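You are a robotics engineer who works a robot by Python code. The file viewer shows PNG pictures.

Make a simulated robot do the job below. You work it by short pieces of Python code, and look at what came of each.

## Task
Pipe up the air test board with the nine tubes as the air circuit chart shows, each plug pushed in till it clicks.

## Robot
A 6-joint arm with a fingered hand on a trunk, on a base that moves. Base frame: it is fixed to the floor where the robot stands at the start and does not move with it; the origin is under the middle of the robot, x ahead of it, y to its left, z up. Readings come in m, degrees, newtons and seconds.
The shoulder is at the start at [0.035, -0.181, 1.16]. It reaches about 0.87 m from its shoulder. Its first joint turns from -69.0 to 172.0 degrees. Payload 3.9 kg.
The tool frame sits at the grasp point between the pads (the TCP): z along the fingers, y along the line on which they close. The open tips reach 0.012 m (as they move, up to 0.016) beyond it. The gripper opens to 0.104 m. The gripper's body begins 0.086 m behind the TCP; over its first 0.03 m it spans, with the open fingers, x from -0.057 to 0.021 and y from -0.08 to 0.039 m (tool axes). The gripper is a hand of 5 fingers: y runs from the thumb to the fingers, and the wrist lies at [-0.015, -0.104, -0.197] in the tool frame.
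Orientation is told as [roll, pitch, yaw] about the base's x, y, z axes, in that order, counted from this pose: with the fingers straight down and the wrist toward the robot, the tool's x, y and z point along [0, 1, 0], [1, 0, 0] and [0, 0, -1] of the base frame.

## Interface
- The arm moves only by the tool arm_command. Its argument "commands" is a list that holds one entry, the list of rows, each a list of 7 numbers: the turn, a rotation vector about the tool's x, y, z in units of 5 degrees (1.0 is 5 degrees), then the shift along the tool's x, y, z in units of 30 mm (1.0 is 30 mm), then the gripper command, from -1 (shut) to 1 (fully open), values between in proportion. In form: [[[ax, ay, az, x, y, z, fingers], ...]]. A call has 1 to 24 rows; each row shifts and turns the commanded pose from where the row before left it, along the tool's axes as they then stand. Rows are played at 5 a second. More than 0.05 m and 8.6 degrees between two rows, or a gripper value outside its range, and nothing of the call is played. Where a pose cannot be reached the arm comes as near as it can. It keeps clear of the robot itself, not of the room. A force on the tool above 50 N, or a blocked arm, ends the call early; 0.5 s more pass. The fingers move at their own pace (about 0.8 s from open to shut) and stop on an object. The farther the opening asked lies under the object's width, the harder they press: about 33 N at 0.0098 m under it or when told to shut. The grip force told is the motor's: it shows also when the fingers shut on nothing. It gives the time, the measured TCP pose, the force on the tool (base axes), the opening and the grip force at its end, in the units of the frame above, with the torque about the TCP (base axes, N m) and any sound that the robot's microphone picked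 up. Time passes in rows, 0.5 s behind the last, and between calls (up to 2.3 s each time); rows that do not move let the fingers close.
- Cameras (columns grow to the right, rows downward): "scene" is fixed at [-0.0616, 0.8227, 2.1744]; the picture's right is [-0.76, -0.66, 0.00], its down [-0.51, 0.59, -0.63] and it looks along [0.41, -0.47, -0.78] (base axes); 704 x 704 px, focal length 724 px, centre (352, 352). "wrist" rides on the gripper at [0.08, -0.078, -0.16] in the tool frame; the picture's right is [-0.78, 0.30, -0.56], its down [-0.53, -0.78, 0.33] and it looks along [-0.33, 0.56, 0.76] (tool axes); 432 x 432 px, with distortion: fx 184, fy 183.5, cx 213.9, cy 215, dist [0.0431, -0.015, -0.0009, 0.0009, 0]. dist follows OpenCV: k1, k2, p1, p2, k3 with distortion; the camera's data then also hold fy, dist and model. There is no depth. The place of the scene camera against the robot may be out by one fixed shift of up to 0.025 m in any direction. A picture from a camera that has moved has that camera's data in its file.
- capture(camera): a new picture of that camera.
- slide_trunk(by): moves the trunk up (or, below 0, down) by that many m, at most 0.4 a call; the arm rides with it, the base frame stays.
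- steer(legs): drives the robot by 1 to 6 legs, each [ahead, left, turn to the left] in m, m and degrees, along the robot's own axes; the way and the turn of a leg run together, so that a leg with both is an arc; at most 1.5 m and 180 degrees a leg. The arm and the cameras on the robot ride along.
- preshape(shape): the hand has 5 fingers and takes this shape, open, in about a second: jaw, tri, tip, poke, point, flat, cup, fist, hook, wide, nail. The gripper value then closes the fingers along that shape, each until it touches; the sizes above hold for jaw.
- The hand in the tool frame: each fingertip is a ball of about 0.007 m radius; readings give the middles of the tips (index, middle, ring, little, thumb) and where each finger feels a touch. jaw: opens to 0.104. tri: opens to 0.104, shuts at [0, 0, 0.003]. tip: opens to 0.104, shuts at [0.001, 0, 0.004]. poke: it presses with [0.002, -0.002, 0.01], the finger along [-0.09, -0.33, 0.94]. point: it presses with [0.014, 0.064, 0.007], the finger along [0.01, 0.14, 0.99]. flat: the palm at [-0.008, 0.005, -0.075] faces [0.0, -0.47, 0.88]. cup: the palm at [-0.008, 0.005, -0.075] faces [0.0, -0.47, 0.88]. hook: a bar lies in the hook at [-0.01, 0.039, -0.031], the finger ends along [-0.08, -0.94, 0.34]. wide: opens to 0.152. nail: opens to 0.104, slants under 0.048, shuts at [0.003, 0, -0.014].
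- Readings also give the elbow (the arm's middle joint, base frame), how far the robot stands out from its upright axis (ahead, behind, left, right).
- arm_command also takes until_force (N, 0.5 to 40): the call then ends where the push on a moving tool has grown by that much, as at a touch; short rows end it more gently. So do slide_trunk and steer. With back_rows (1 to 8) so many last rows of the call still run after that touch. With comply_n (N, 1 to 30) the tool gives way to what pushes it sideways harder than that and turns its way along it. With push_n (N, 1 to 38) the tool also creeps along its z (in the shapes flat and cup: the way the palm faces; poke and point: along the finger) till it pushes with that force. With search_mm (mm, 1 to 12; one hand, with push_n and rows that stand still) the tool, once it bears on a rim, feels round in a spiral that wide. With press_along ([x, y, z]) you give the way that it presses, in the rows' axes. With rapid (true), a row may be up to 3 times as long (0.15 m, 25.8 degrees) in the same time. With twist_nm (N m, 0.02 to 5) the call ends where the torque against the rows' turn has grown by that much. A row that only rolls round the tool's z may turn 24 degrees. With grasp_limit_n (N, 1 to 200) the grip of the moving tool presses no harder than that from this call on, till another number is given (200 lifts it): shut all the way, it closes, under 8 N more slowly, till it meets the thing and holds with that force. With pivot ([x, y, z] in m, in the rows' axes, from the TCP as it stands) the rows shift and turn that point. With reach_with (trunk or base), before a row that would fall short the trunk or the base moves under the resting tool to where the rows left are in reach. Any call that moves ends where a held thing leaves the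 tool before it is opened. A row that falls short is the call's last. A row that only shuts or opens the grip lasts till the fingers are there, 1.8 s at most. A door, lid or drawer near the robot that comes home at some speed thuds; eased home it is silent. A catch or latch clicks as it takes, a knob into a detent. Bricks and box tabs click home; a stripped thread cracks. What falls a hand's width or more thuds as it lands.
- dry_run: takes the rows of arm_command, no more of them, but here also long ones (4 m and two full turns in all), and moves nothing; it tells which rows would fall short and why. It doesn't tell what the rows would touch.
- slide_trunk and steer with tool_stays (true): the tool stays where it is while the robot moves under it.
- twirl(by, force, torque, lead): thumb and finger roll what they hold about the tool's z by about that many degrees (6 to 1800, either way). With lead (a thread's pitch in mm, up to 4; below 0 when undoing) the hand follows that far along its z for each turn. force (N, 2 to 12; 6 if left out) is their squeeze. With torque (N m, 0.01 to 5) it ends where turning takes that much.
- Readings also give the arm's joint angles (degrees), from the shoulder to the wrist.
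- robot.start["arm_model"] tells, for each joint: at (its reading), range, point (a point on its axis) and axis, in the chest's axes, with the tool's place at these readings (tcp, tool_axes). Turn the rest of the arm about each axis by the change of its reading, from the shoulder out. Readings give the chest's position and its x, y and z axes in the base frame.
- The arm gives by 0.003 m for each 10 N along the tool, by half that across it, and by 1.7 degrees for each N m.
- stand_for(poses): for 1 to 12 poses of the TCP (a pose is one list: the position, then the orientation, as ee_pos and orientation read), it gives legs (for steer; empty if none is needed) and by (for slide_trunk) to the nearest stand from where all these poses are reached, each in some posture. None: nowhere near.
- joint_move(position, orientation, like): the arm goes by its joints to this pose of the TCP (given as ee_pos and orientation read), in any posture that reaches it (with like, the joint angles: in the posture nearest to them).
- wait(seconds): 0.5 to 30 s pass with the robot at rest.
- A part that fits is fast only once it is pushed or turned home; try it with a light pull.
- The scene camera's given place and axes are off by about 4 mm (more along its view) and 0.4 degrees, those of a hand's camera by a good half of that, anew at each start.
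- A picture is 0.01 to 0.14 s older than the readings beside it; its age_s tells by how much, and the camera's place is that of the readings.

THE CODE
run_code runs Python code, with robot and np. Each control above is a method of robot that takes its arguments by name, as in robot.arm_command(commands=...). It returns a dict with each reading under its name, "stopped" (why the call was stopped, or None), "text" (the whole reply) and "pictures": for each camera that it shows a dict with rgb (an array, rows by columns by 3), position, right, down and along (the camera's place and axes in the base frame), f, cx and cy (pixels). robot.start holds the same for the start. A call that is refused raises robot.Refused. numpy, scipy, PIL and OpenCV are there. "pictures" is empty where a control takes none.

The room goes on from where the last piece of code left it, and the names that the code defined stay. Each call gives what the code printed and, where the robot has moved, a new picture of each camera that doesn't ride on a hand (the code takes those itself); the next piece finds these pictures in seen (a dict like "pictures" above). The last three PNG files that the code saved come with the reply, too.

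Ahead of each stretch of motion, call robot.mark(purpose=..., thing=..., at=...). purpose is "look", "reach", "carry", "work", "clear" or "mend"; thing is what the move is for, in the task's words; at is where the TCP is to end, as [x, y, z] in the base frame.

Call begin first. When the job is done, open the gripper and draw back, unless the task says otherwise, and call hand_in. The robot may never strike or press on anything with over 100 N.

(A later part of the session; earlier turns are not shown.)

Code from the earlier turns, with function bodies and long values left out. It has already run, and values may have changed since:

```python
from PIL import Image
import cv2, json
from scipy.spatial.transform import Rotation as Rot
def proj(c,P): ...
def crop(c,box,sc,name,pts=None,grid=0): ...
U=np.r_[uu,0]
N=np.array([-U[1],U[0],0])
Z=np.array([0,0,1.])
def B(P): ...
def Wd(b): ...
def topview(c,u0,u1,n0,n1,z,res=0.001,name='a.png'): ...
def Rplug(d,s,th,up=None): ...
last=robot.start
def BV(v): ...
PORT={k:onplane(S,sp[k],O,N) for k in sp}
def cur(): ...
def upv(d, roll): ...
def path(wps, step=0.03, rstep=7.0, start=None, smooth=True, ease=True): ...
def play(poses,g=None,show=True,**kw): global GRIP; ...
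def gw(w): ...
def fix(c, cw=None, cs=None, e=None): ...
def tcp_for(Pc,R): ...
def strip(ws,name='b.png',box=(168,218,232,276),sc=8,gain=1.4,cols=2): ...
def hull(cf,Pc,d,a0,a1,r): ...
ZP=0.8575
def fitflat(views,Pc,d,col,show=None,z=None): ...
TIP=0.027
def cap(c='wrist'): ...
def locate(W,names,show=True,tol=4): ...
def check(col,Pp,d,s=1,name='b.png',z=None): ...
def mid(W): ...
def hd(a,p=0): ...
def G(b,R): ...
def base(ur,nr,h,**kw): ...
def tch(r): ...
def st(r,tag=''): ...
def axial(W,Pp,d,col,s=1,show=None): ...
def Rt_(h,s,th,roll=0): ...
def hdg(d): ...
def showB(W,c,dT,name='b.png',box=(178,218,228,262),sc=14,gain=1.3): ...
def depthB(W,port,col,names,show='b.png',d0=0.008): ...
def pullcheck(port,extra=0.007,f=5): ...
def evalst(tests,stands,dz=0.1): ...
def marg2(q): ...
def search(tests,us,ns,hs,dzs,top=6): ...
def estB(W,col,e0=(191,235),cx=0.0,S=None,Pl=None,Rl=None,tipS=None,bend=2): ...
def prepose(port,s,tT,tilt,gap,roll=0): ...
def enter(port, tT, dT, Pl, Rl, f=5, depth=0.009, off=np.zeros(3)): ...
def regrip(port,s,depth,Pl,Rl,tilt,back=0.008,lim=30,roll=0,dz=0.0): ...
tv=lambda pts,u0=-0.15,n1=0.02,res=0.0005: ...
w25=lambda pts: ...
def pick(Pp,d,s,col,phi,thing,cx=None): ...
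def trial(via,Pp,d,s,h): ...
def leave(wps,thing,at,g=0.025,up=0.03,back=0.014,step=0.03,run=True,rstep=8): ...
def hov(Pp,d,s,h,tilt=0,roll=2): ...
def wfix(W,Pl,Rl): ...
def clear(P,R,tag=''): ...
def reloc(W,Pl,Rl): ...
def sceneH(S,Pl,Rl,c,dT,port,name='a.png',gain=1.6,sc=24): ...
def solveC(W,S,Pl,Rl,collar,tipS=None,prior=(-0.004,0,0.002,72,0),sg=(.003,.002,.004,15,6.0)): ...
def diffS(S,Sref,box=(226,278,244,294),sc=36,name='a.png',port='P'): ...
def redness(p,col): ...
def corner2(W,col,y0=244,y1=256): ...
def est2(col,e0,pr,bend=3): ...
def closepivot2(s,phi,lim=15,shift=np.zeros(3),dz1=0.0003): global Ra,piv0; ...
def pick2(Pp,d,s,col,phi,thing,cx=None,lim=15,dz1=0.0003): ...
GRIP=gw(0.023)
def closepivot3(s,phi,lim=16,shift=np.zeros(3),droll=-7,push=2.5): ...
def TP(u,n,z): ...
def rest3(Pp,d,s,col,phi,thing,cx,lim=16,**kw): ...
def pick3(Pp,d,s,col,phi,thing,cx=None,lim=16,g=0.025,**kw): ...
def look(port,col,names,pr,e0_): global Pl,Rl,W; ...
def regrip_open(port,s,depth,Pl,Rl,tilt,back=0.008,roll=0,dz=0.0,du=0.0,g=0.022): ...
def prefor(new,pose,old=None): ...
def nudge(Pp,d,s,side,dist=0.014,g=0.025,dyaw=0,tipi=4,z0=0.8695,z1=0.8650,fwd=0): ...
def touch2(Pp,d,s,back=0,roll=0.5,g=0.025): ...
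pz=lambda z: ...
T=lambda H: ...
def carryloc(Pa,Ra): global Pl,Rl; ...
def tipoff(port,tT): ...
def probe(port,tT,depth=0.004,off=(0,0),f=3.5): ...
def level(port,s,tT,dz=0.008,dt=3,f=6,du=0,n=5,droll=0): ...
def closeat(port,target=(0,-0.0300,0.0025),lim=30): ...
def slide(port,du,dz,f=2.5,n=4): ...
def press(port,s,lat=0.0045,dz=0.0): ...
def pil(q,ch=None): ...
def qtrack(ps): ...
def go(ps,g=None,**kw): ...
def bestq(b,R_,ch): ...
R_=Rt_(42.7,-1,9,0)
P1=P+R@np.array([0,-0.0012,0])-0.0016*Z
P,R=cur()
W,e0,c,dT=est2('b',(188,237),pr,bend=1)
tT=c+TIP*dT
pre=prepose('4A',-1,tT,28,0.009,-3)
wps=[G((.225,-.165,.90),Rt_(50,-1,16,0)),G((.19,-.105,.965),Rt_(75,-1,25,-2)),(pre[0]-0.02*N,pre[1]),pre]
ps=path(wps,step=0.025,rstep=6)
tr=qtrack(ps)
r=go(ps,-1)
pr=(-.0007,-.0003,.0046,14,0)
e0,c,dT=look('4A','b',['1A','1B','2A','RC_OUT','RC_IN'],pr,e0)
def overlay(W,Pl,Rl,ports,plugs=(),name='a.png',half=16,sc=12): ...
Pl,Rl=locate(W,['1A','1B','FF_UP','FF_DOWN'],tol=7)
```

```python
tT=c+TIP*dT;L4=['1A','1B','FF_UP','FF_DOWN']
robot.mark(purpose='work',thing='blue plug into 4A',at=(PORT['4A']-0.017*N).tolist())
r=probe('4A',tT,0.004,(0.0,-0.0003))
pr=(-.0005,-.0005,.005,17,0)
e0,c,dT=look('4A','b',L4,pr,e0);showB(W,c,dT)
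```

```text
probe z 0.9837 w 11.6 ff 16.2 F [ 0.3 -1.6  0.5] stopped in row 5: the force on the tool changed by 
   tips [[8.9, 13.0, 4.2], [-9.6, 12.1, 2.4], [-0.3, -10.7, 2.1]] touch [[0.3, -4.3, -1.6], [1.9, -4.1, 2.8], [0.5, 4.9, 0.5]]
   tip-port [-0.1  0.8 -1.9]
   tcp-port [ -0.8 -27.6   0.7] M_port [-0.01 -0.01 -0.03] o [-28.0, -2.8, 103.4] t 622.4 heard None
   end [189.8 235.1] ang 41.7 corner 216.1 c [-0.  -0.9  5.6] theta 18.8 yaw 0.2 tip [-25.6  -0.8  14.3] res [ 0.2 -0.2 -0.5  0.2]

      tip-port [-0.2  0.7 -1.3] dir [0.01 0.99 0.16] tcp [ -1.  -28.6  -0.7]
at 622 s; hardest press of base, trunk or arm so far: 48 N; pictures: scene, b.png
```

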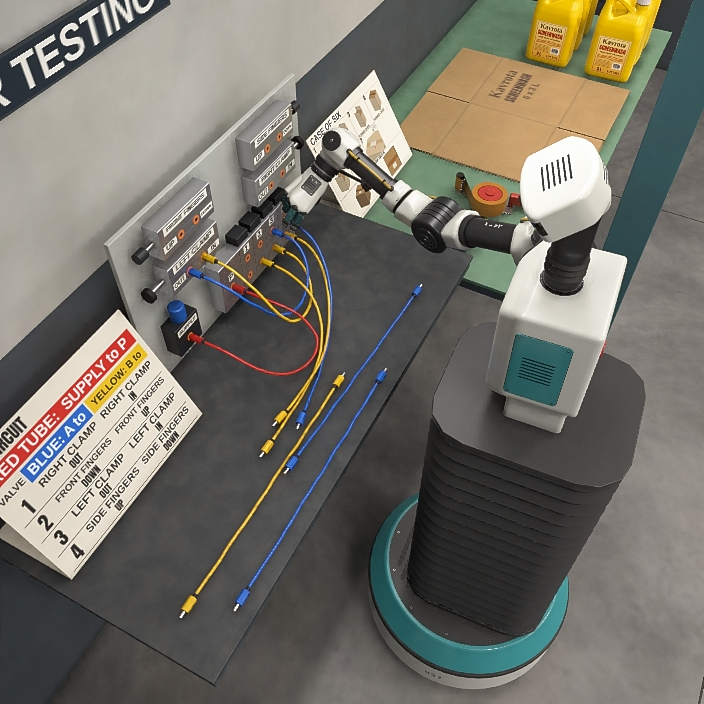

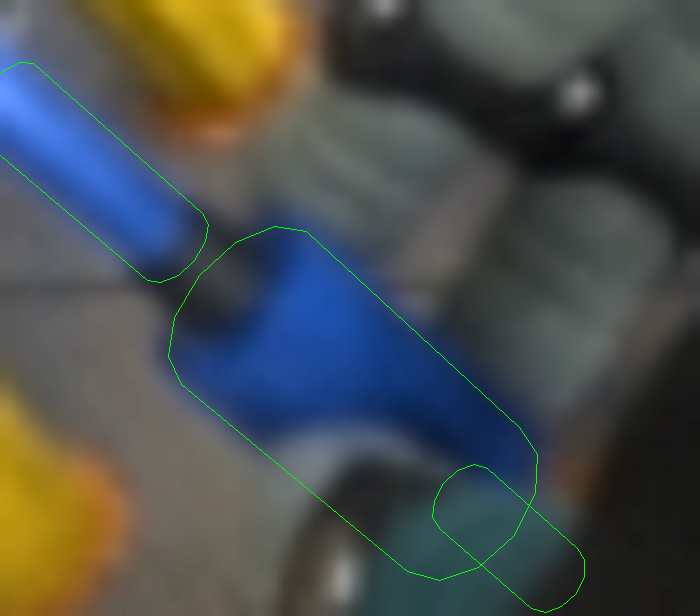

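```python
r=level('4A',-1,None,0.0062,3,7,du=0.0006,n=6)
W=cap();Pl,Rl=depthB(W,'4A','b',L4,d0=0.003);print(BV(Pl-PORT['4A'])*1000)
```

```text
level z 0.9890 w 11.6 ff 16.1 F [-1.3 -3.7 -2.3]  
   tips [[9.6, 11.9, 3.1], [-7.9, 11.7, 2.9], [-0.3, -10.7, 2.1]] touch [[-1.1, -3.1, -0.4], [1.7, -5.3, 3.8], [1.6, 5.1, 0.9]]
   tcp-port [  0.2 -25.6   6. ] M_port [0.04 0.05 0.01] o [-30.9, -2.9, 103.7] t 624.0 heard None

collar end [192.1 234.8] ang 44.3 pred ang 51.0 [(4.0, [194.2, 234.4]), (7.0, [195.6, 236.1]), (10.0, [196.9, 237.8]), (13.0, [198.2, 239.4])]
[  0.6271 -27.0392   5.1306]
at 624 s; hardest press of base, trunk or arm so far: 48 N; pictures: scene, b.png
```

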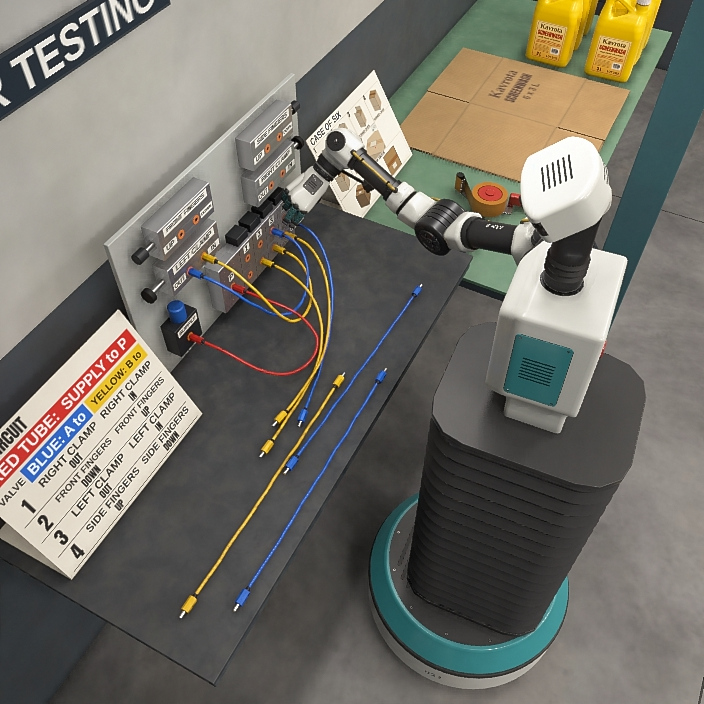

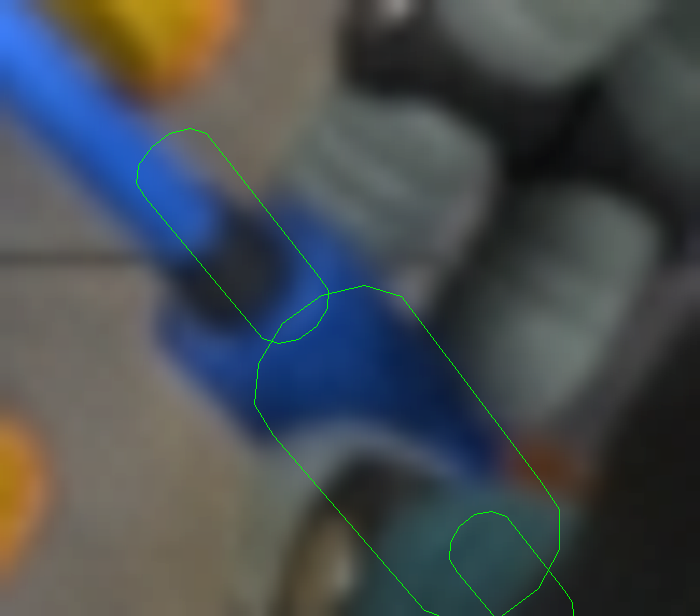

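```python
r=level('4A',-1,None,0.002,3,10,du=-0.0005,n=6)
W=cap();Pl,Rl=depthB(W,'4A','b',L4,d0=0.006);print(BV(Pl-PORT['4A'])*1000)
```

```text
level z 0.9914 w 11.1 ff 16.1 F [-0.7 -6.4 -1.8]  
   tips [[7.7, 13.3, 3.8], [-8.6, 11.3, 3.8], [-0.3, -10.7, 2.1]] touch [[0.2, -3.4, -1.5], [3.2, -3.6, 5.4], [1.0, 4.5, 0.8]]
   tcp-port [  1.4 -22.6   8.4] M_port [ 0.01 -0.    0.01] o [-33.7, -3.1, 104.0] t 625.6 heard None

collar end [193.5 234.4] ang 48.1 pred ang 53.9 [(4.0, [192.0, 231.5]), (7.0, [193.3, 233.2]), (10.0, [194.5, 234.9]), (13.0, [195.7, 236.6])]
[  1.0598 -22.9009   6.6407]
at 626 s; hardest press of base, trunk or arm so far: 48 N; pictures: scene, b.png
```

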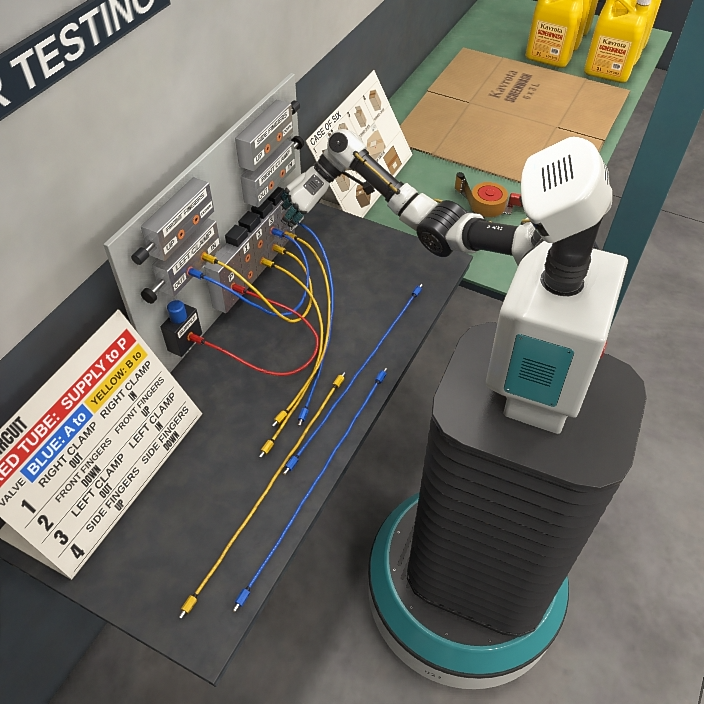

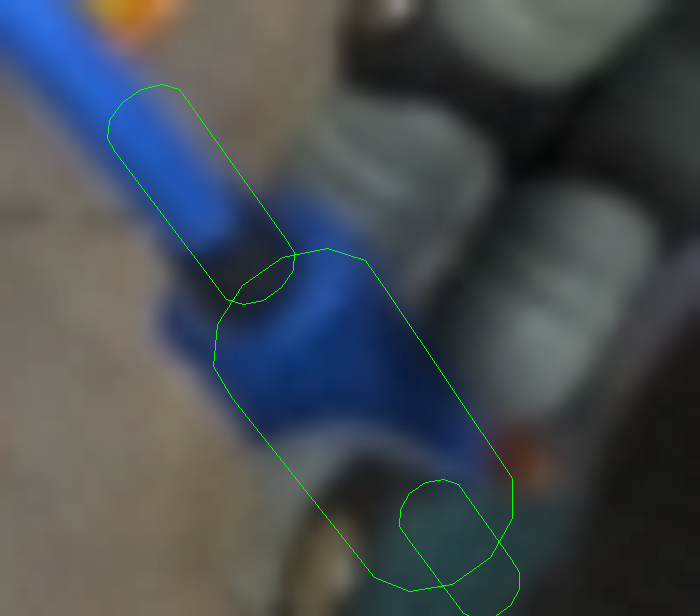

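```python
r=regrip_open('4A',-1,0.007,Pl,Rl,38,back=0.0062,roll=-3,dz=-0.001)
W=cap();Pl,Rl=depthB(W,'4A','b',L4,show='a.png');print(BV(Pl-PORT['4A'])*1000)
r=closeat('4A',(0.0,-0.0298,0.0025))
r=press('4A',-1)
W=cap();Pl,Rl=depthB(W,'4A','b',L4);print(BV(Pl-PORT['4A'])*1000)
```

```text
regrip z 0.9861 w 22.9 ff 0.1 F [ 0.  -0.3 -1. ]  
   tips [[9.3, 18.1, 4.5], [-9.0, 18.0, 3.6], [0.0, -17.4, 2.9]] touch [None, None, None]
   tcp-port [ -0.1 -28.5   3.1] M_port [ 0.02  0.05 -0.01] o [-38.2, -3.0, 103.5] t 627.3 heard None

collar end [199.2 239.5] ang 50.4 pred ang 58.9 [(4.0, [198.7, 237.1]), (7.0, [199.6, 238.7]), (10.0, [200.6, 240.3]), (13.0, [201.5, 241.9])]
[ -0.4785 -30.1411   3.0497]
close z 0.9863 w 10.4 ff 30.1 F [-0.5 -2.8  0. ]  
   tips [[7.4, 10.7, 3.7], [-8.7, 9.8, 2.9], [0.7, -13.0, 2.1]] touch [[0.6, -4.6, -0.7], [1.3, -3.9, 1.5], [-0.6, 4.8, 0.7]]
   tcp-port [ -2.2 -29.3   3.3] M_port [ 0.03 -0.04  0.06] o [-38.3, -3.1, 103.8] t 628.6 heard None
home z 0.9880 w 8.8 ff 30.1 F [ -6.6 -20.6   4.7]  
   tips [[1.9, 13.2, 3.7], [-8.7, 9.8, 2.9], [3.1, -11.3, 2.6]] touch [[0.6, -4.3, -0.8], [1.9, -2.5, 4.0], [1.2, 4.4, -0.9]]
   tcp-port [ -1.5 -24.2   5. ] M_port [-0.   -0.03  0.11] o [-37.9, -3.3, 104.5] t 630.5 heard None
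   du,dz 4.0 0.0
square z 0.9885 w 8.8 ff 30.0 F [-11.4 -21.8   5. ]  snap
   tips [[1.9, 13.2, 3.7], [-8.9, 11.4, 3.7], [4.7, -10.7, 1.1]] touch [[-0.4, -4.6, 0.3], [2.5, -3.3, 3.2], [0.7, 5.3, 1.3]]
   tcp-port [ -0.3 -19.3   5.5] M_port [ 0.06 -0.05  0.16] o [-37.9, -3.6, 104.8] t 632.2 heard snap

collar end [198.8 234.9] ang 56.3 pred ang 59.7 [(4.0, [194.1, 229.5]), (7.0, [195.1, 231.3]), (10.0, [196.2, 233.1]), (13.0, [197.2, 234.9])]
[  0.549  -19.2691   4.3056]
at 632 s; hardest press of base, trunk or arm so far: 48 N; pictures: scene, a.png, b.png
```

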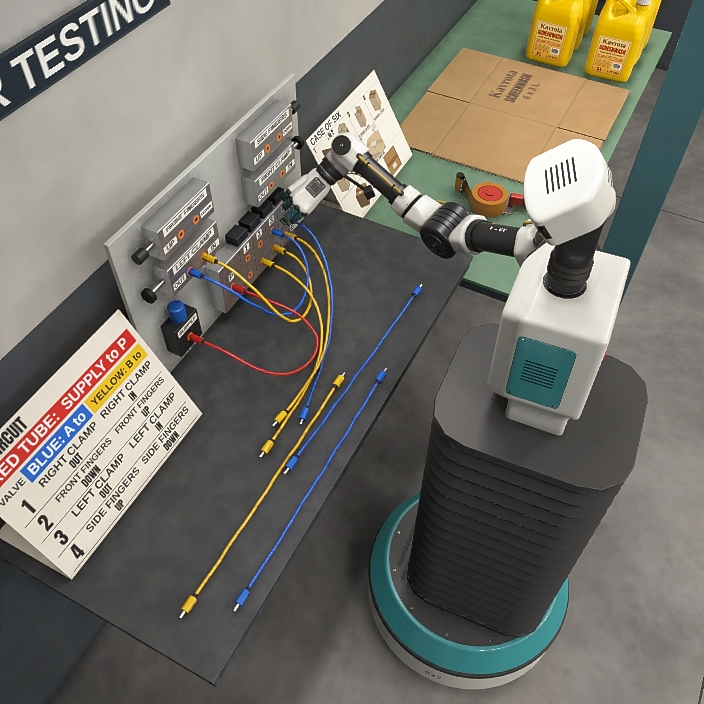

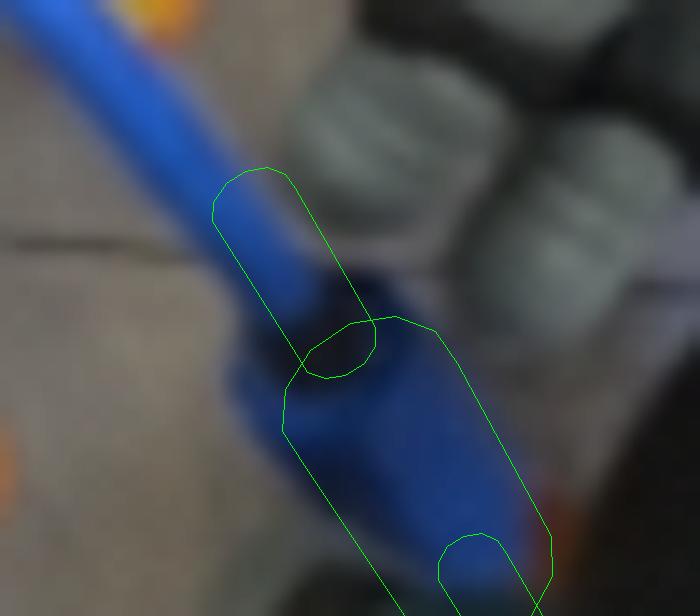

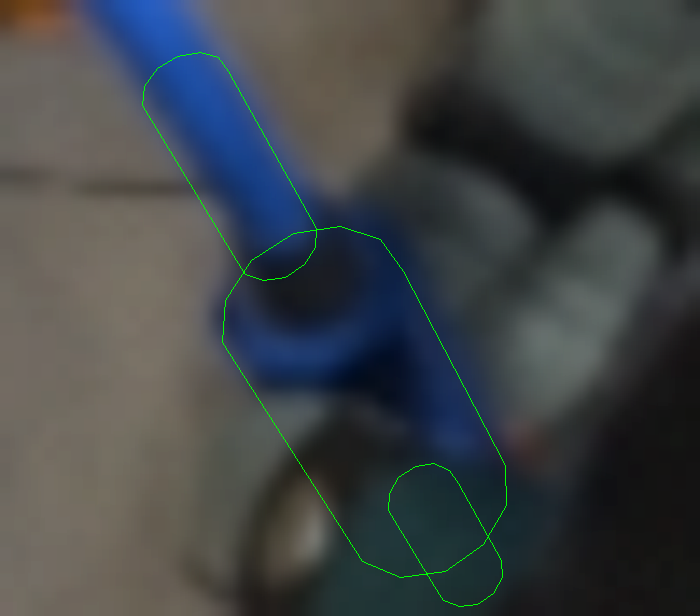

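```python
r=pullcheck('4A',extra=0.006)
S=cap('scene');topview(fix(S),-0.8,0.36,-0.45,0.05,ZP,0.001,'a.png');topview(fix(S),-0.42,-0.0,-0.42,-0.18,ZP,0.0004,'b.png')
t4={'y4R':((-.137,-.316,ZP),Rt_(0,-1,9)),'y4Rh':((-.137,-.316,.96),Rt_(0,-1,5))}
o=search(t4,[-.25,-.3,-.35,-.4,-.45],[-.74,-.78,-.82,-.86],[4,12,20,28],[0.1],top=12)
t5={'mid':((-.03,-.2,.97),Rt_(45,-1,20)),'1B29':((0,-.035,.929),Rt_(90,-1,29)),'1B38':((0,-.015,.929),Rt_(90,-1,38))}
o=search(t5,[-.15,-.2,-.25,-.3,-.35],[-.72,-.76,-.8],[4,12,20,28],[0.1],top=12)
o=search({**t4,**t5},[-.2,-.25,-.3,-.35,-.4],[-.72,-.75,-.78,-.81],[12,16,20,24,28,32,36],[0.1],top=8)
```

```text
pull z 0.9893 w 7.8 ff 29.9 F [2.8 8.9 2.6]  
   tips [[1.5, 11.2, 4.1], [-9.2, 9.0, 2.8], [2.6, -12.0, 0.7]] touch [[-0.3, -3.4, -1.5], [3.2, -1.5, 3.2], [0.7, 4.5, 1.6]]
   tcp-port [ -2.9 -22.2   6.3] M_port [-0.06  0.02  0.13] o [-38.6, -2.7, 103.8] t 633.3 heard None
['y4R', 'y4Rh']
(np.float64(26.2), -0.45, -0.86, 12, 0.1, [37, 26])
(np.float64(22.4), -0.45, -0.86, 4, 0.1, [27, 22])
(np.float64(21.0), -0.45, -0.82, 4, 0.1, [29, 20])
(np.float64(20.9), -0.4, -0.86, 12, 0.1, [31, 20])
(np.float64(18.6), -0.4, -0.86, 4, 0.1, [18, 19])
(np.float64(18.4), -0.35, -0.86, 20, 0.1, [30, 18])
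(np.float64(17.9), -0.4, -0.86, 20, 0.1, [30, 17])
(np.float64(17.1), -0.45, -0.82, 12, 0.1, [28, 17])
(np.float64(16.8), -0.35, -0.86, 12, 0.1, [20, 16])
(np.float64(16.3), -0.4, -0.82, 4, 0.1, [19, 16])
(np.float64(16.1), -0.4, -0.82, 12, 0.1, [28, 16])
(np.float64(15.1), -0.45, -0.78, 4, 0.1, [26, 15])
['mid', '1B29', '1B38']
(np.float64(21.2), -0.15, -0.8, 28, 0.1, [21, 29, 31])
(np.float64(20.6), -0.2, -0.76, 12, 0.1, [20, 22, 24])
(np.float64(20.3), -0.2, -0.8, 28, 0.1, [20, 24, 26])
(np.float64(19.3), -0.15, -0.76, 20, 0.1, [19, 35, 35])
(np.float64(18.3), -0.25, -0.72, 4, 0.1, [18, 24, 26])
(np.float64(17.6), -0.25, -0.76, 20, 0.1, [17, 28, 29])
(np.float64(17.5), -0.2, -0.76, 20, 0.1, [17, 34, 32])
(np.float64(16.2), -0.3, -0.72, 12, 0.1, [16, 28, 27])
(np.float64(15.6), -0.15, -0.8, 20, 0.1, [23, 15, 18])
(np.float64(15.5), -0.2, -0.72, 12, 0.1, [15, 30, 33])
(np.float64(14.8), -0.25, -0.72, 12, 0.1, [14, 30, 31])
(np.float64(13.4), -0.15, -0.76, 12, 0.1, [13, 26, 28])
['y4R', 'y4Rh', 'mid', '1B29', '1B38']
(np.float64(9.2), -0.2, -0.81, 28, 0.1, [9, 9, 22, 16, 19])
(np.float64(5.7), -0.25, -0.78, 20, 0.1, [5, 8, 21, 14, 17])
(np.float64(4.9), -0.2, -0.78, 28, 0.1, [4, 6, 4, 35, 33])
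(np.float64(4.0), -0.3, -0.75, 12, 0.1, [4, 6, 22, 4, 8])
(np.float64(3.7), -0.2, -0.81, 24, 0.1, [3, 5, 25, 6, 11])
(np.float64(3.3), -0.3, -0.75, 16, 0.1, [10, 3, 18, 15, 18])
(np.float64(1.9), -0.25, -0.75, 20, 0.1, [1, 3, 15, 33, 31])
(np.float64(1.3), -0.3, -0.72, 12, 0.1, [1, 1, 16, 28, 27])
at 633 s; hardest press of base, trunk or arm so far: 48 N; pictures: scene, a.png, b.png
```

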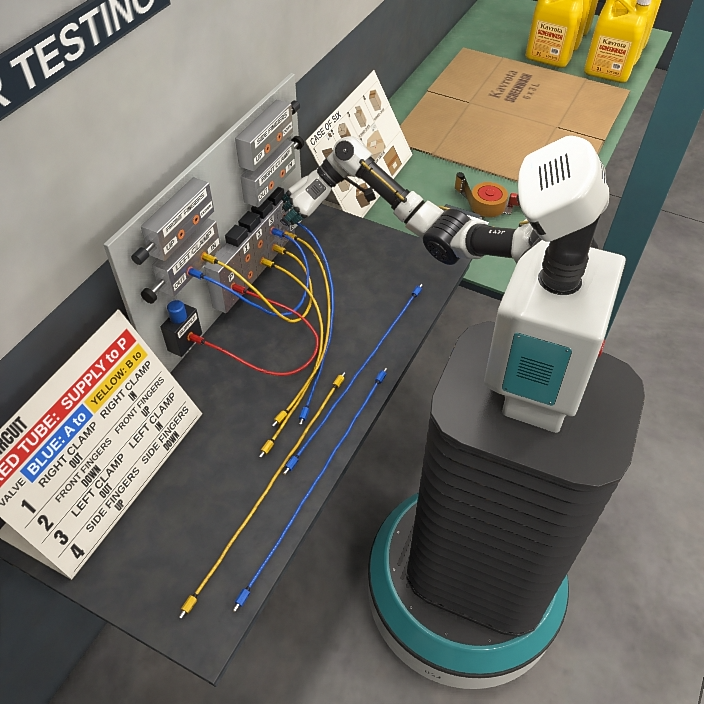

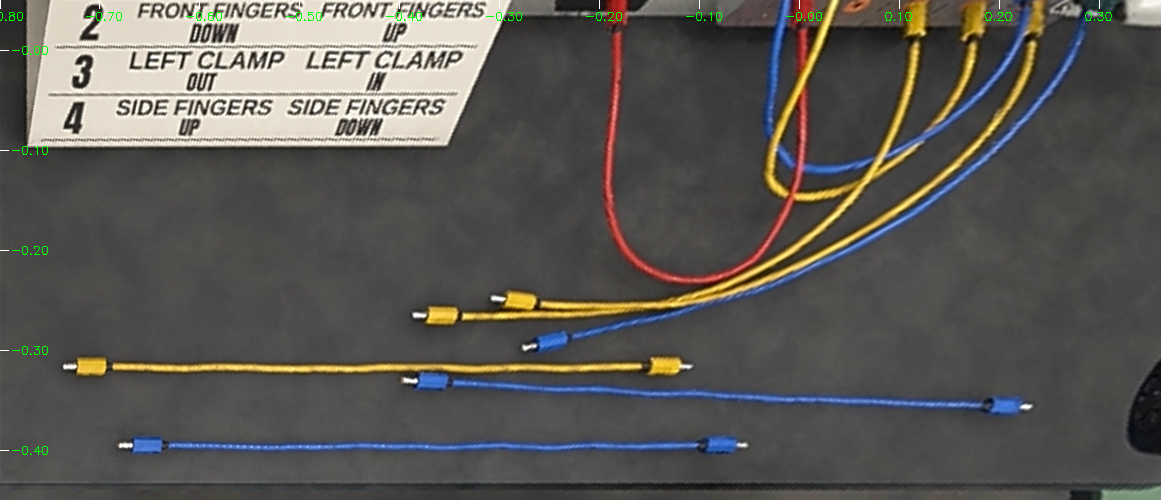

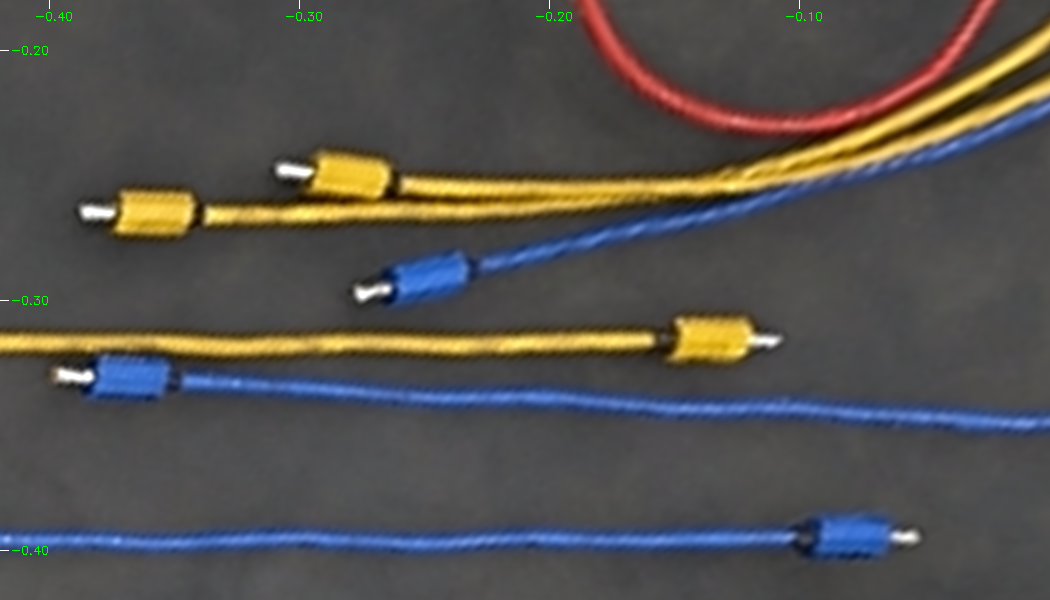

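```python
t6={'b3R':((.206,-.354,ZP),Rt_(-2,-1,9)),'b3Rh':((.206,-.354,.92),Rt_(-2,-1,5))}
o=search(t6,[-.1,-.15,-.2,-.25,-.3,-.35],[-.72,-.76,-.8,-.85],[-30,-22,-15,-8,0,8],[0.1],top=12)
t7={'b4R':((-.079,-.395,ZP),Rt_(0,-1,9)),'b4Rh':((-.079,-.395,.93),Rt_(0,-1,5))}
o=search(t7,[-.25,-.3,-.35,-.4],[-.78,-.82,-.86,-.9,-.94],[0,8,16,24],[0.1],top=10)
t8={'2A29':((.055,-.035,.984),Rt_(90,-1,29)),'2A38':((.055,-.015,.984),Rt_(90,-1,38))}
o=search(t8,[-.15,-.2,-.25,-.3],[-.70,-.72,-.76],[-15,-8,0,8],[0.1],top=12)
evalst({**t4,**t5},[(-.2,-.81,28),(-.36,-.85,18),(-.22,-.77,18)])
```

```text
['b3R', 'b3Rh']
(np.float64(41.0), -0.35, -0.85, -8, 0.1, [41, 41])
(np.float64(38.2), -0.35, -0.8, -8, 0.1, [44, 38])
(np.float64(38.0), -0.35, -0.76, -15, 0.1, [43, 37])
(np.float64(37.6), -0.3, -0.85, -8, 0.1, [38, 37])
(np.float64(37.1), -0.35, -0.8, -15, 0.1, [37, 37])
(np.float64(36.6), -0.35, -0.72, -15, 0.1, [44, 36])
(np.float64(34.4), -0.3, -0.76, -15, 0.1, [38, 34])
(np.float64(33.5), -0.35, -0.72, -22, 0.1, [37, 33])
(np.float64(33.3), -0.3, -0.8, -15, 0.1, [33, 33])
(np.float64(33.1), -0.25, -0.85, -8, 0.1, [33, 33])
(np.float64(32.6), -0.35, -0.85, -15, 0.1, [32, 35])
(np.float64(32.1), -0.35, -0.76, -22, 0.1, [32, 33])
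['b4R', 'b4Rh']
(np.float64(29.9), -0.4, -0.94, 8, 0.1, [35, 29])
(np.float64(26.0), -0.4, -0.94, 16, 0.1, [34, 26])
(np.float64(25.0), -0.35, -0.94, 8, 0.1, [26, 25])
(np.float64(24.6), -0.35, -0.94, 16, 0.1, [33, 24])
(np.float64(24.5), -0.4, -0.9, 0, 0.1, [24, 24])
(np.float64(23.7), -0.4, -0.9, 8, 0.1, [32, 23])
(np.float64(23.2), -0.3, -0.94, 16, 0.1, [29, 23])
(np.float64(22.7), -0.4, -0.94, 0, 0.1, [22, 26])
(np.float64(22.5), -0.35, -0.9, 8, 0.1, [27, 22])
(np.float64(21.7), -0.4, -0.86, 0, 0.1, [26, 21])
['2A29', '2A38']
(np.float64(23.7), -0.15, -0.72, 8, 0.1, [23, 31])
(np.float64(23.6), -0.2, -0.72, 8, 0.1, [23, 31])
(np.float64(23.4), -0.25, -0.72, 8, 0.1, [23, 29])
(np.float64(23.0), -0.2, -0.72, 0, 0.1, [22, 26])
(np.float64(22.9), -0.2, -0.7, 8, 0.1, [22, 31])
(np.float64(22.7), -0.25, -0.7, 8, 0.1, [22, 31])
(np.float64(22.5), -0.15, -0.7, 8, 0.1, [22, 30])
(np.float64(21.9), -0.3, -0.7, 8, 0.1, [21, 27])
(np.float64(21.7), -0.25, -0.7, 0, 0.1, [21, 27])
(np.float64(21.4), -0.15, -0.7, 0, 0.1, [21, 22])
(np.float64(21.4), -0.2, -0.7, 0, 0.1, [21, 27])
(np.float64(21.1), -0.15, -0.72, 0, 0.1, [21, 21])
(-0.2, -0.81, 28) {'y4R': (20, [-3, 115, -84]), 'y4Rh': (11, [0, 127, -104]), 'mid': (26, [57, 118, -67]), '1B29': (19, [41, 45, -75]), '1B38': (22, [41, 48, -67])}
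(-0.36, -0.85, 18) {'y4R': (33, [21, 110, -79]), 'y4Rh': (21, [33, 122, -93]), 'mid': (32, [53, 93, -67]), '1B29': (-99, None), '1B38': (-99, None)}
(-0.22, -0.77, 18) {'y4R': (5, [-17, 116, -78]), 'y4Rh': (5, [-18, 128, -98]), 'mid': (25, [34, 119, -83]), '1B29': (26, [31, 52, -79]), '1B38': (28, [32, 54, -71])}
at 633 s; hardest press of base, trunk or arm so far: 48 N; pictures: none, as the robot has not moved
```

```python
NEW=(-.34,-.845,19)
Pp=Wd([-.1355,-.316,ZP]);d=hd(0)
ph=prefor(NEW,hov(Pp,d,-1,0.12,0));print(B(ph[0]))
wps=[G((.18,-.12,1.03),Rt_(65,-1,25,-2)),G((.2,-.2,1.01),Rt_(25,-1,10)),ph]
r=leave(wps,'yellow tube, right plug',Pp)
if r and not r['stopped']:
    print(pil(last['joint angles']));base(*NEW);print(B(cur()[0]))
    W=cap();topview(fix(W),-0.28,-0.02,-0.40,-0.22,ZP,0.0003,'b.png');Pp,d=fitflat([W],Pp,d,'y',show='a.png');print(B(Pp),hdg(d))
```

```text
[ 0.2177 -0.2549  0.9815]
18 rows; margins [32, 31, 30, 29, 28, 27, 25, 26, 26, 25, 24, 22, 22, 21, 20, 18, 17, 16] q2 min 25 err 0.1
t 637.6 B [ 0.2184 -0.2556  0.9824] o [0.3, 2.4, -1.2] F(u,n,z) [ 0.5 -0.1  0.5] w 0.0259 ff 0.2 q [  9  39 126  25 -98  37] | stop: None {"joints allow a turn about the tool's z of": [40.0, -100.0], 'hardest press of base, trunk or arm so far': '48 N', 'stops so far': 1}
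(0.14781840437496496, array([ 0.2644, -0.6059,  1.0109]))
t 640.2 B [-0.1329 -0.3139  0.9818] o [0.2, 2.3, 13.8] F(u,n,z) [ 0.7  1.3 -0.5] w 0.0259 ff 0.0 q [  9  39 126  25 -98  37] | stop: None {'hardest press of base, trunk or arm so far': '48 N', 'stops so far': 1}
stand [-0.3425 -0.8386 18.8323]
[-0.1329 -0.3139  0.9818]
[-0.135  -0.3157  0.8575] -0.8816799711755569
at 640 s; hardest press of base, trunk or arm so far: 48 N; pictures: scene, b.png, a.png
```

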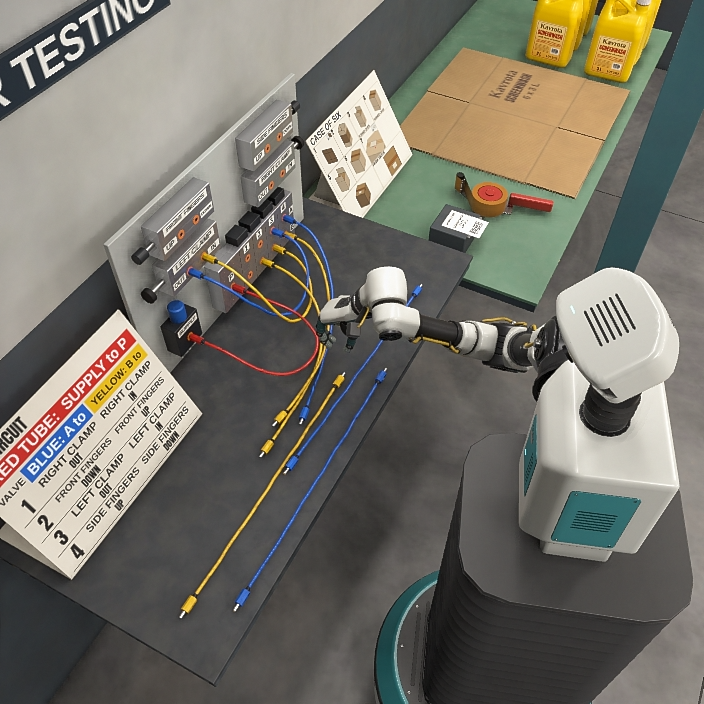

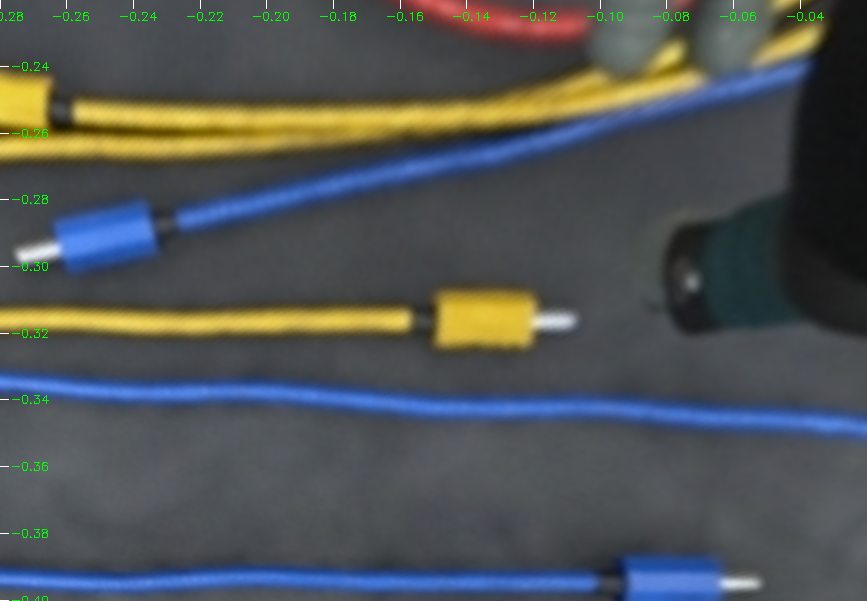

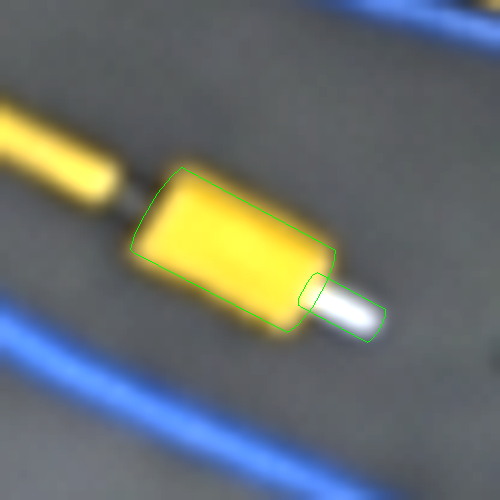

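```python
side=np.cross(Z,d)
r=go(path([hov(Pp+0.002*side,d,-1,0.055,5,1),hov(Pp+0.002*side,d,-1,0.016,8,0)],step=0.03),gw(0.021))
W,P_,d_=check('y',Pp,d,-1,'a.png');print(B(P_),hdg(d_),last['grip_width']);tch(last)
```

```text
t 641.6 B [-0.1373 -0.3136  0.8792] o [-7.8, 0.2, 12.9] F(u,n,z) [-0.3 -0.2 -0.1] w 0.0201 ff 0.0 q [  4  19 115  -1 -85  22] | stop: None {"joints allow a turn about the tool's z of": [90.0, -110.0], 'hardest press of base, trunk or arm so far': '48 N', 'stops so far': 1}
   plug vs pinch: fwd -0.0041 y -0.0016 up -0.0174 yaw 1.2
[-0.1375 -0.3158  0.8575] 0.3423931163403339 0.0201
   tips [[7.6, 17.0, 4.0], [-8.7, 18.8, 3.8], [-0.3, -18.5, 2.6]] touch [None, None, None]
at 642 s; hardest press of base, trunk or arm so far: 48 N; pictures: scene, a.png
```

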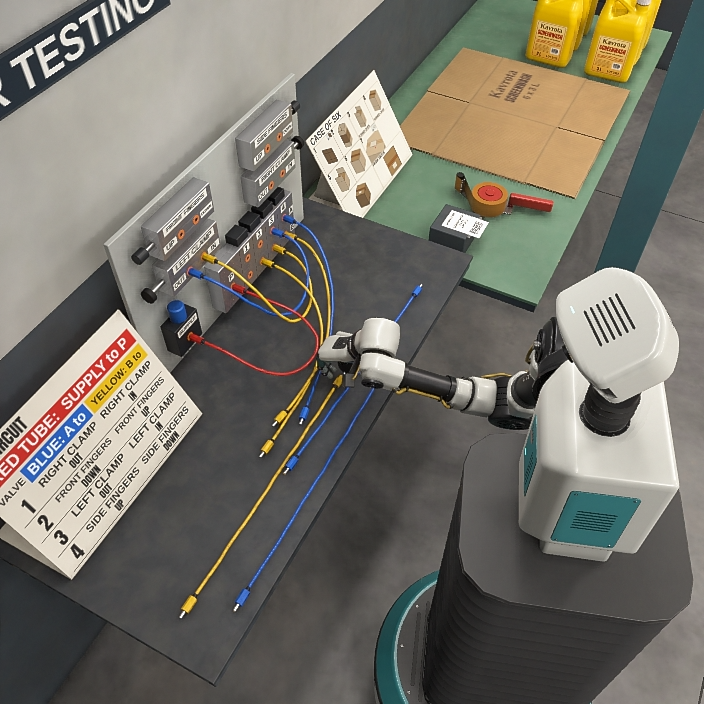

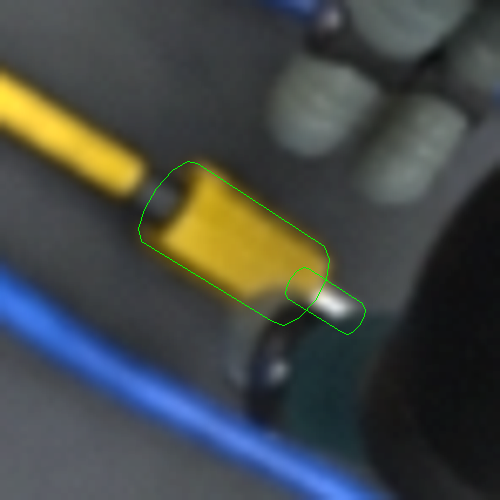

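```python
def pick4(Pp,d,s,col,thing,tilt=8,yoff=0.0,lim=16,cx=None,roll=0):
    cx=(0.0 if s<0 else -0.0008) if cx is None else cx
    Rg=Rplug(d,s,tilt,upv(d,roll*s));Pc=Pp-s*cx*d+yoff*Rg[:,1]*[1,1,0];P,R=cur();wps=[]
    if P[2]>0.874 or np.linalg.norm((P-tcp_for(Pc,Rg))[:2])>0.002 or Rot.from_matrix(R.T@Rg).magnitude()>0.06:
        p=tcp_for(Pc+0.008*Z,Rg);p[2]=min(p[2],P[2]-0.0005);wps.append((p,Rg))
    wps.append((tcp_for(Pc-0.005*Z,Rg),Rg));ps=path(wps,step=0.006,rstep=5,ease=False,smooth=False)
    assert min(t[3] for t in qtrack(ps))>0.12
    r=play(ps,GRIP,until_force=2.4,show=False);st(r,'touch')
    assert r['stopped'] and 'force' in r['stopped'] and r['ee_pos'][2]<0.8645
    Wt=cap();c,dT=axial(Wt,Pp,d,col,s=s,show='a.png');P,R=cur()
    assert np.abs(c[:2]).max()<0.005
    sh=np.clip(np.array([c[0]-(0.001 if s<0 else 0)-cx,c[1]+0.0006,0]),-.003,.003)*[0.7,1,0];v=R@sh;v[2]=min(0.8622-P[2],0.0003)-0.0003
    robot.mark(purpose='work',thing=thing,at=(Pp+0.010*Z).tolist())
    r=play([(P+v,R)]*2,[GRIP,-1],grasp_limit_n=5,show=False);st(r,'close');Wa=cap()
    assert r['grip_width']>0.007
    P,R=cur();r=play([(P+0.001*Z,R),(P+0.006*Z,R)],-1,grasp_limit_n=lim,show=False);st(r,'firm');Wc=cap()
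    strip([Wt,Wa,Wc],'b.png',cols=3,sc=7,gain=1.3,box=(165,215,232,272));return [Wt,Wa,Wc]
Pp=Wd([-.136,-.3158,ZP]);d=hd(-0.3)
Ws=pick4(Pp,d,-1,'y','yellow tube, right plug',tilt=8,yoff=0.002)
pr=(.0,-.0005,.005,10,0)
W,e0,c,dT=est2('y',(188,237),pr,bend=1);showB(W,c,dT,'c.png');None
```

```text
touch z 0.8638 w 18.9 ff 0.0 F [ 0.7 -0.6  1.5] stopped in row 4: the force on the tool changed by 
   tips [[8.7, 17.0, 3.6], [-8.7, 18.8, 3.8], [-0.3, -18.5, 2.6]] touch [[4.6, 1.2, 9.1], None, None]
   in hand c [ 4.3 -3.7  4.9] theta 8.2 yaw 0.5 world pitch -0.0
close z 0.8639 w 9.6 ff 5.4 F [-0.2  1.3  4.1]  
   tips [[9.1, 12.8, 4.4], [-7.9, 12.6, 3.8], [-0.1, -12.7, 3.3]] touch [[2.9, -2.0, 4.8], [-0.6, -5.7, 0.6], [0.2, 5.6, -0.7]]
firm z 0.8671 w 7.4 ff 15.9 F [0.1 0.3 0.1]  
   tips [[9.8, 12.0, 3.7], [-7.9, 12.5, 4.1], [0.0, -12.7, 2.9]] touch [[-0.1, -5.0, -0.1], [-0.3, -3.9, 1.2], [-0.2, 5.8, -0.4]]
   end [187.2 236.2] ang 33.9 corner 216.4 c [ 0.3 -1.1  5.8] theta 11.2 yaw 2.0 tip [-26.2  -0.2  11.1] res [ 0.1 -0.4 -0.1  0.5]
at 645 s; hardest press of base, trunk or arm so far: 48 N; pictures: scene, a.png, b.png, c.png
```

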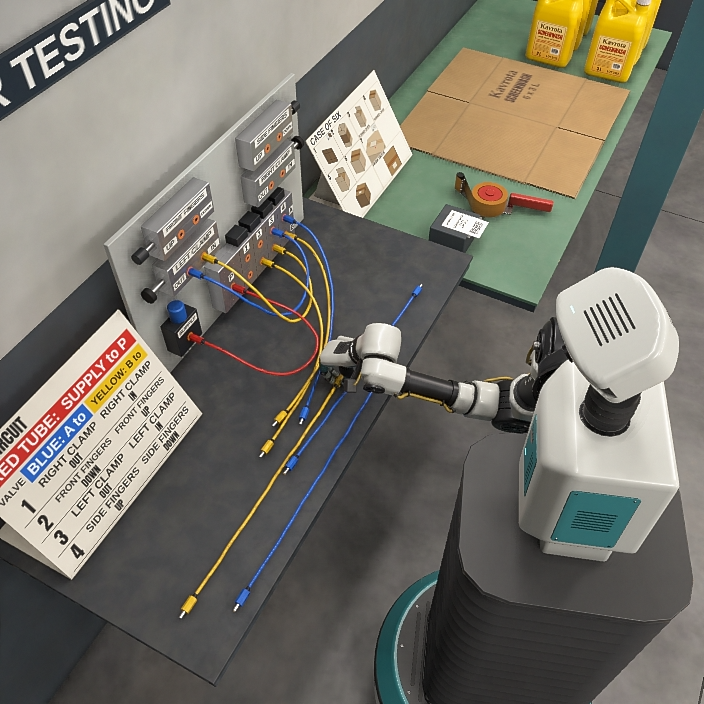

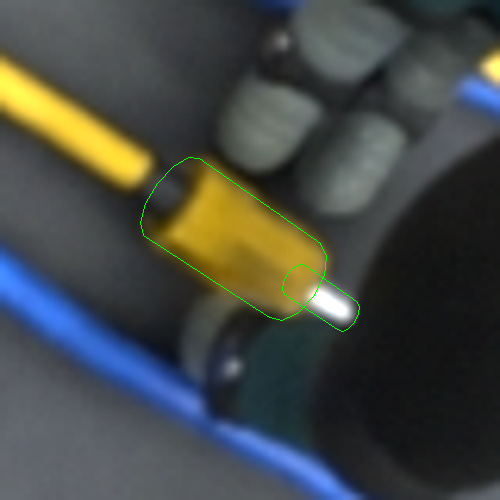

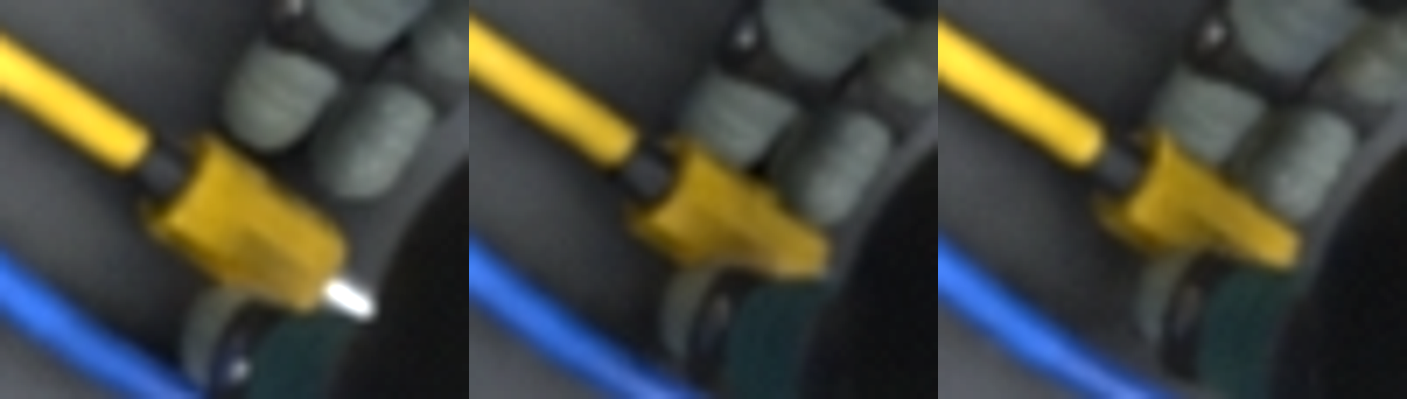

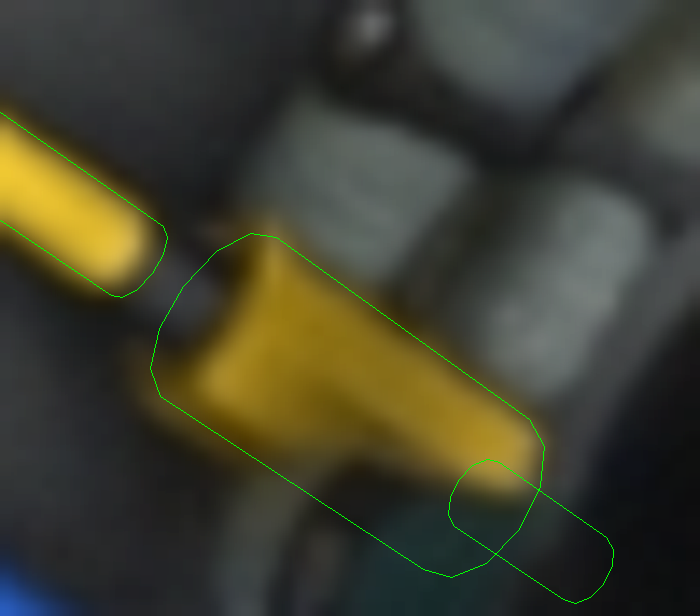

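```python
robot.mark(purpose='carry',thing='yellow plug to 1B',at=(PORT['1B']-0.037*N).tolist())
NEW=(-.225,-.765,19)
r=go(path([G((-.133,-.316,.895),Rt_(2,-1,12,0)),G((-.115,-.312,.965),Rt_(14,-1,20,0))],step=0.022,rstep=5),-1)
base(*NEW);tch(last)
W,e0,c,dT=est2('y',e0,pr,bend=1);showB(W,c,dT);None
```

```text
t 647.2 B [-0.1158 -0.3136  0.9678] o [-19.9, -0.2, 27.8] F(u,n,z) [ 0.2 -0.   0.2] w 0.007 ff 15.7 q [  8  27 125   4 -96   5] | stop: None {'touch': [[0.0086, 0.0068, 0.0045], [-0.0087, 0.0081, 0.0059], None, None, [0.0, -0.0067, 0.0035]], "joints allow a turn about the tool's z of": [100.0, -80.0], 'hardest press of base, trunk or arm so far': '48 N', 'stops so far': 1}
t 649.4 B [ 0.0018 -0.2394  0.9665] o [-19.9, -0.2, 27.9] F(u,n,z) [0.1 0.3 0.2] w 0.0069 ff 16.2 q [  8  27 125   4 -96   5] | stop: None {'touch': [[0.0102, 0.0084, 0.004], [-0.0071, 0.0082, 0.0053], None, None, [0.001, -0.0071, 0.0033]], 'hardest press of base, trunk or arm so far': '48 N', 'stops so far': 1}
stand [-0.221  -0.7708 18.6323]
   tips [[9.8, 12.0, 3.7], [-7.9, 12.5, 4.1], [0.7, -12.1, 2.7]] touch [[0.4, -3.6, 0.3], [0.8, -4.3, 1.2], [0.3, 5.0, 0.6]]
   end [186.7 235.2] ang 33.4 corner 221.6 c [-0.9  0.1  3.2] theta -6.5 yaw -1.9 tip [-27.7  -0.8   0.2] res [ 0.9  0.3 -1.5 -2.4]
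at 650 s; hardest press of base, trunk or arm so far: 48 N; pictures: scene, b.png
```

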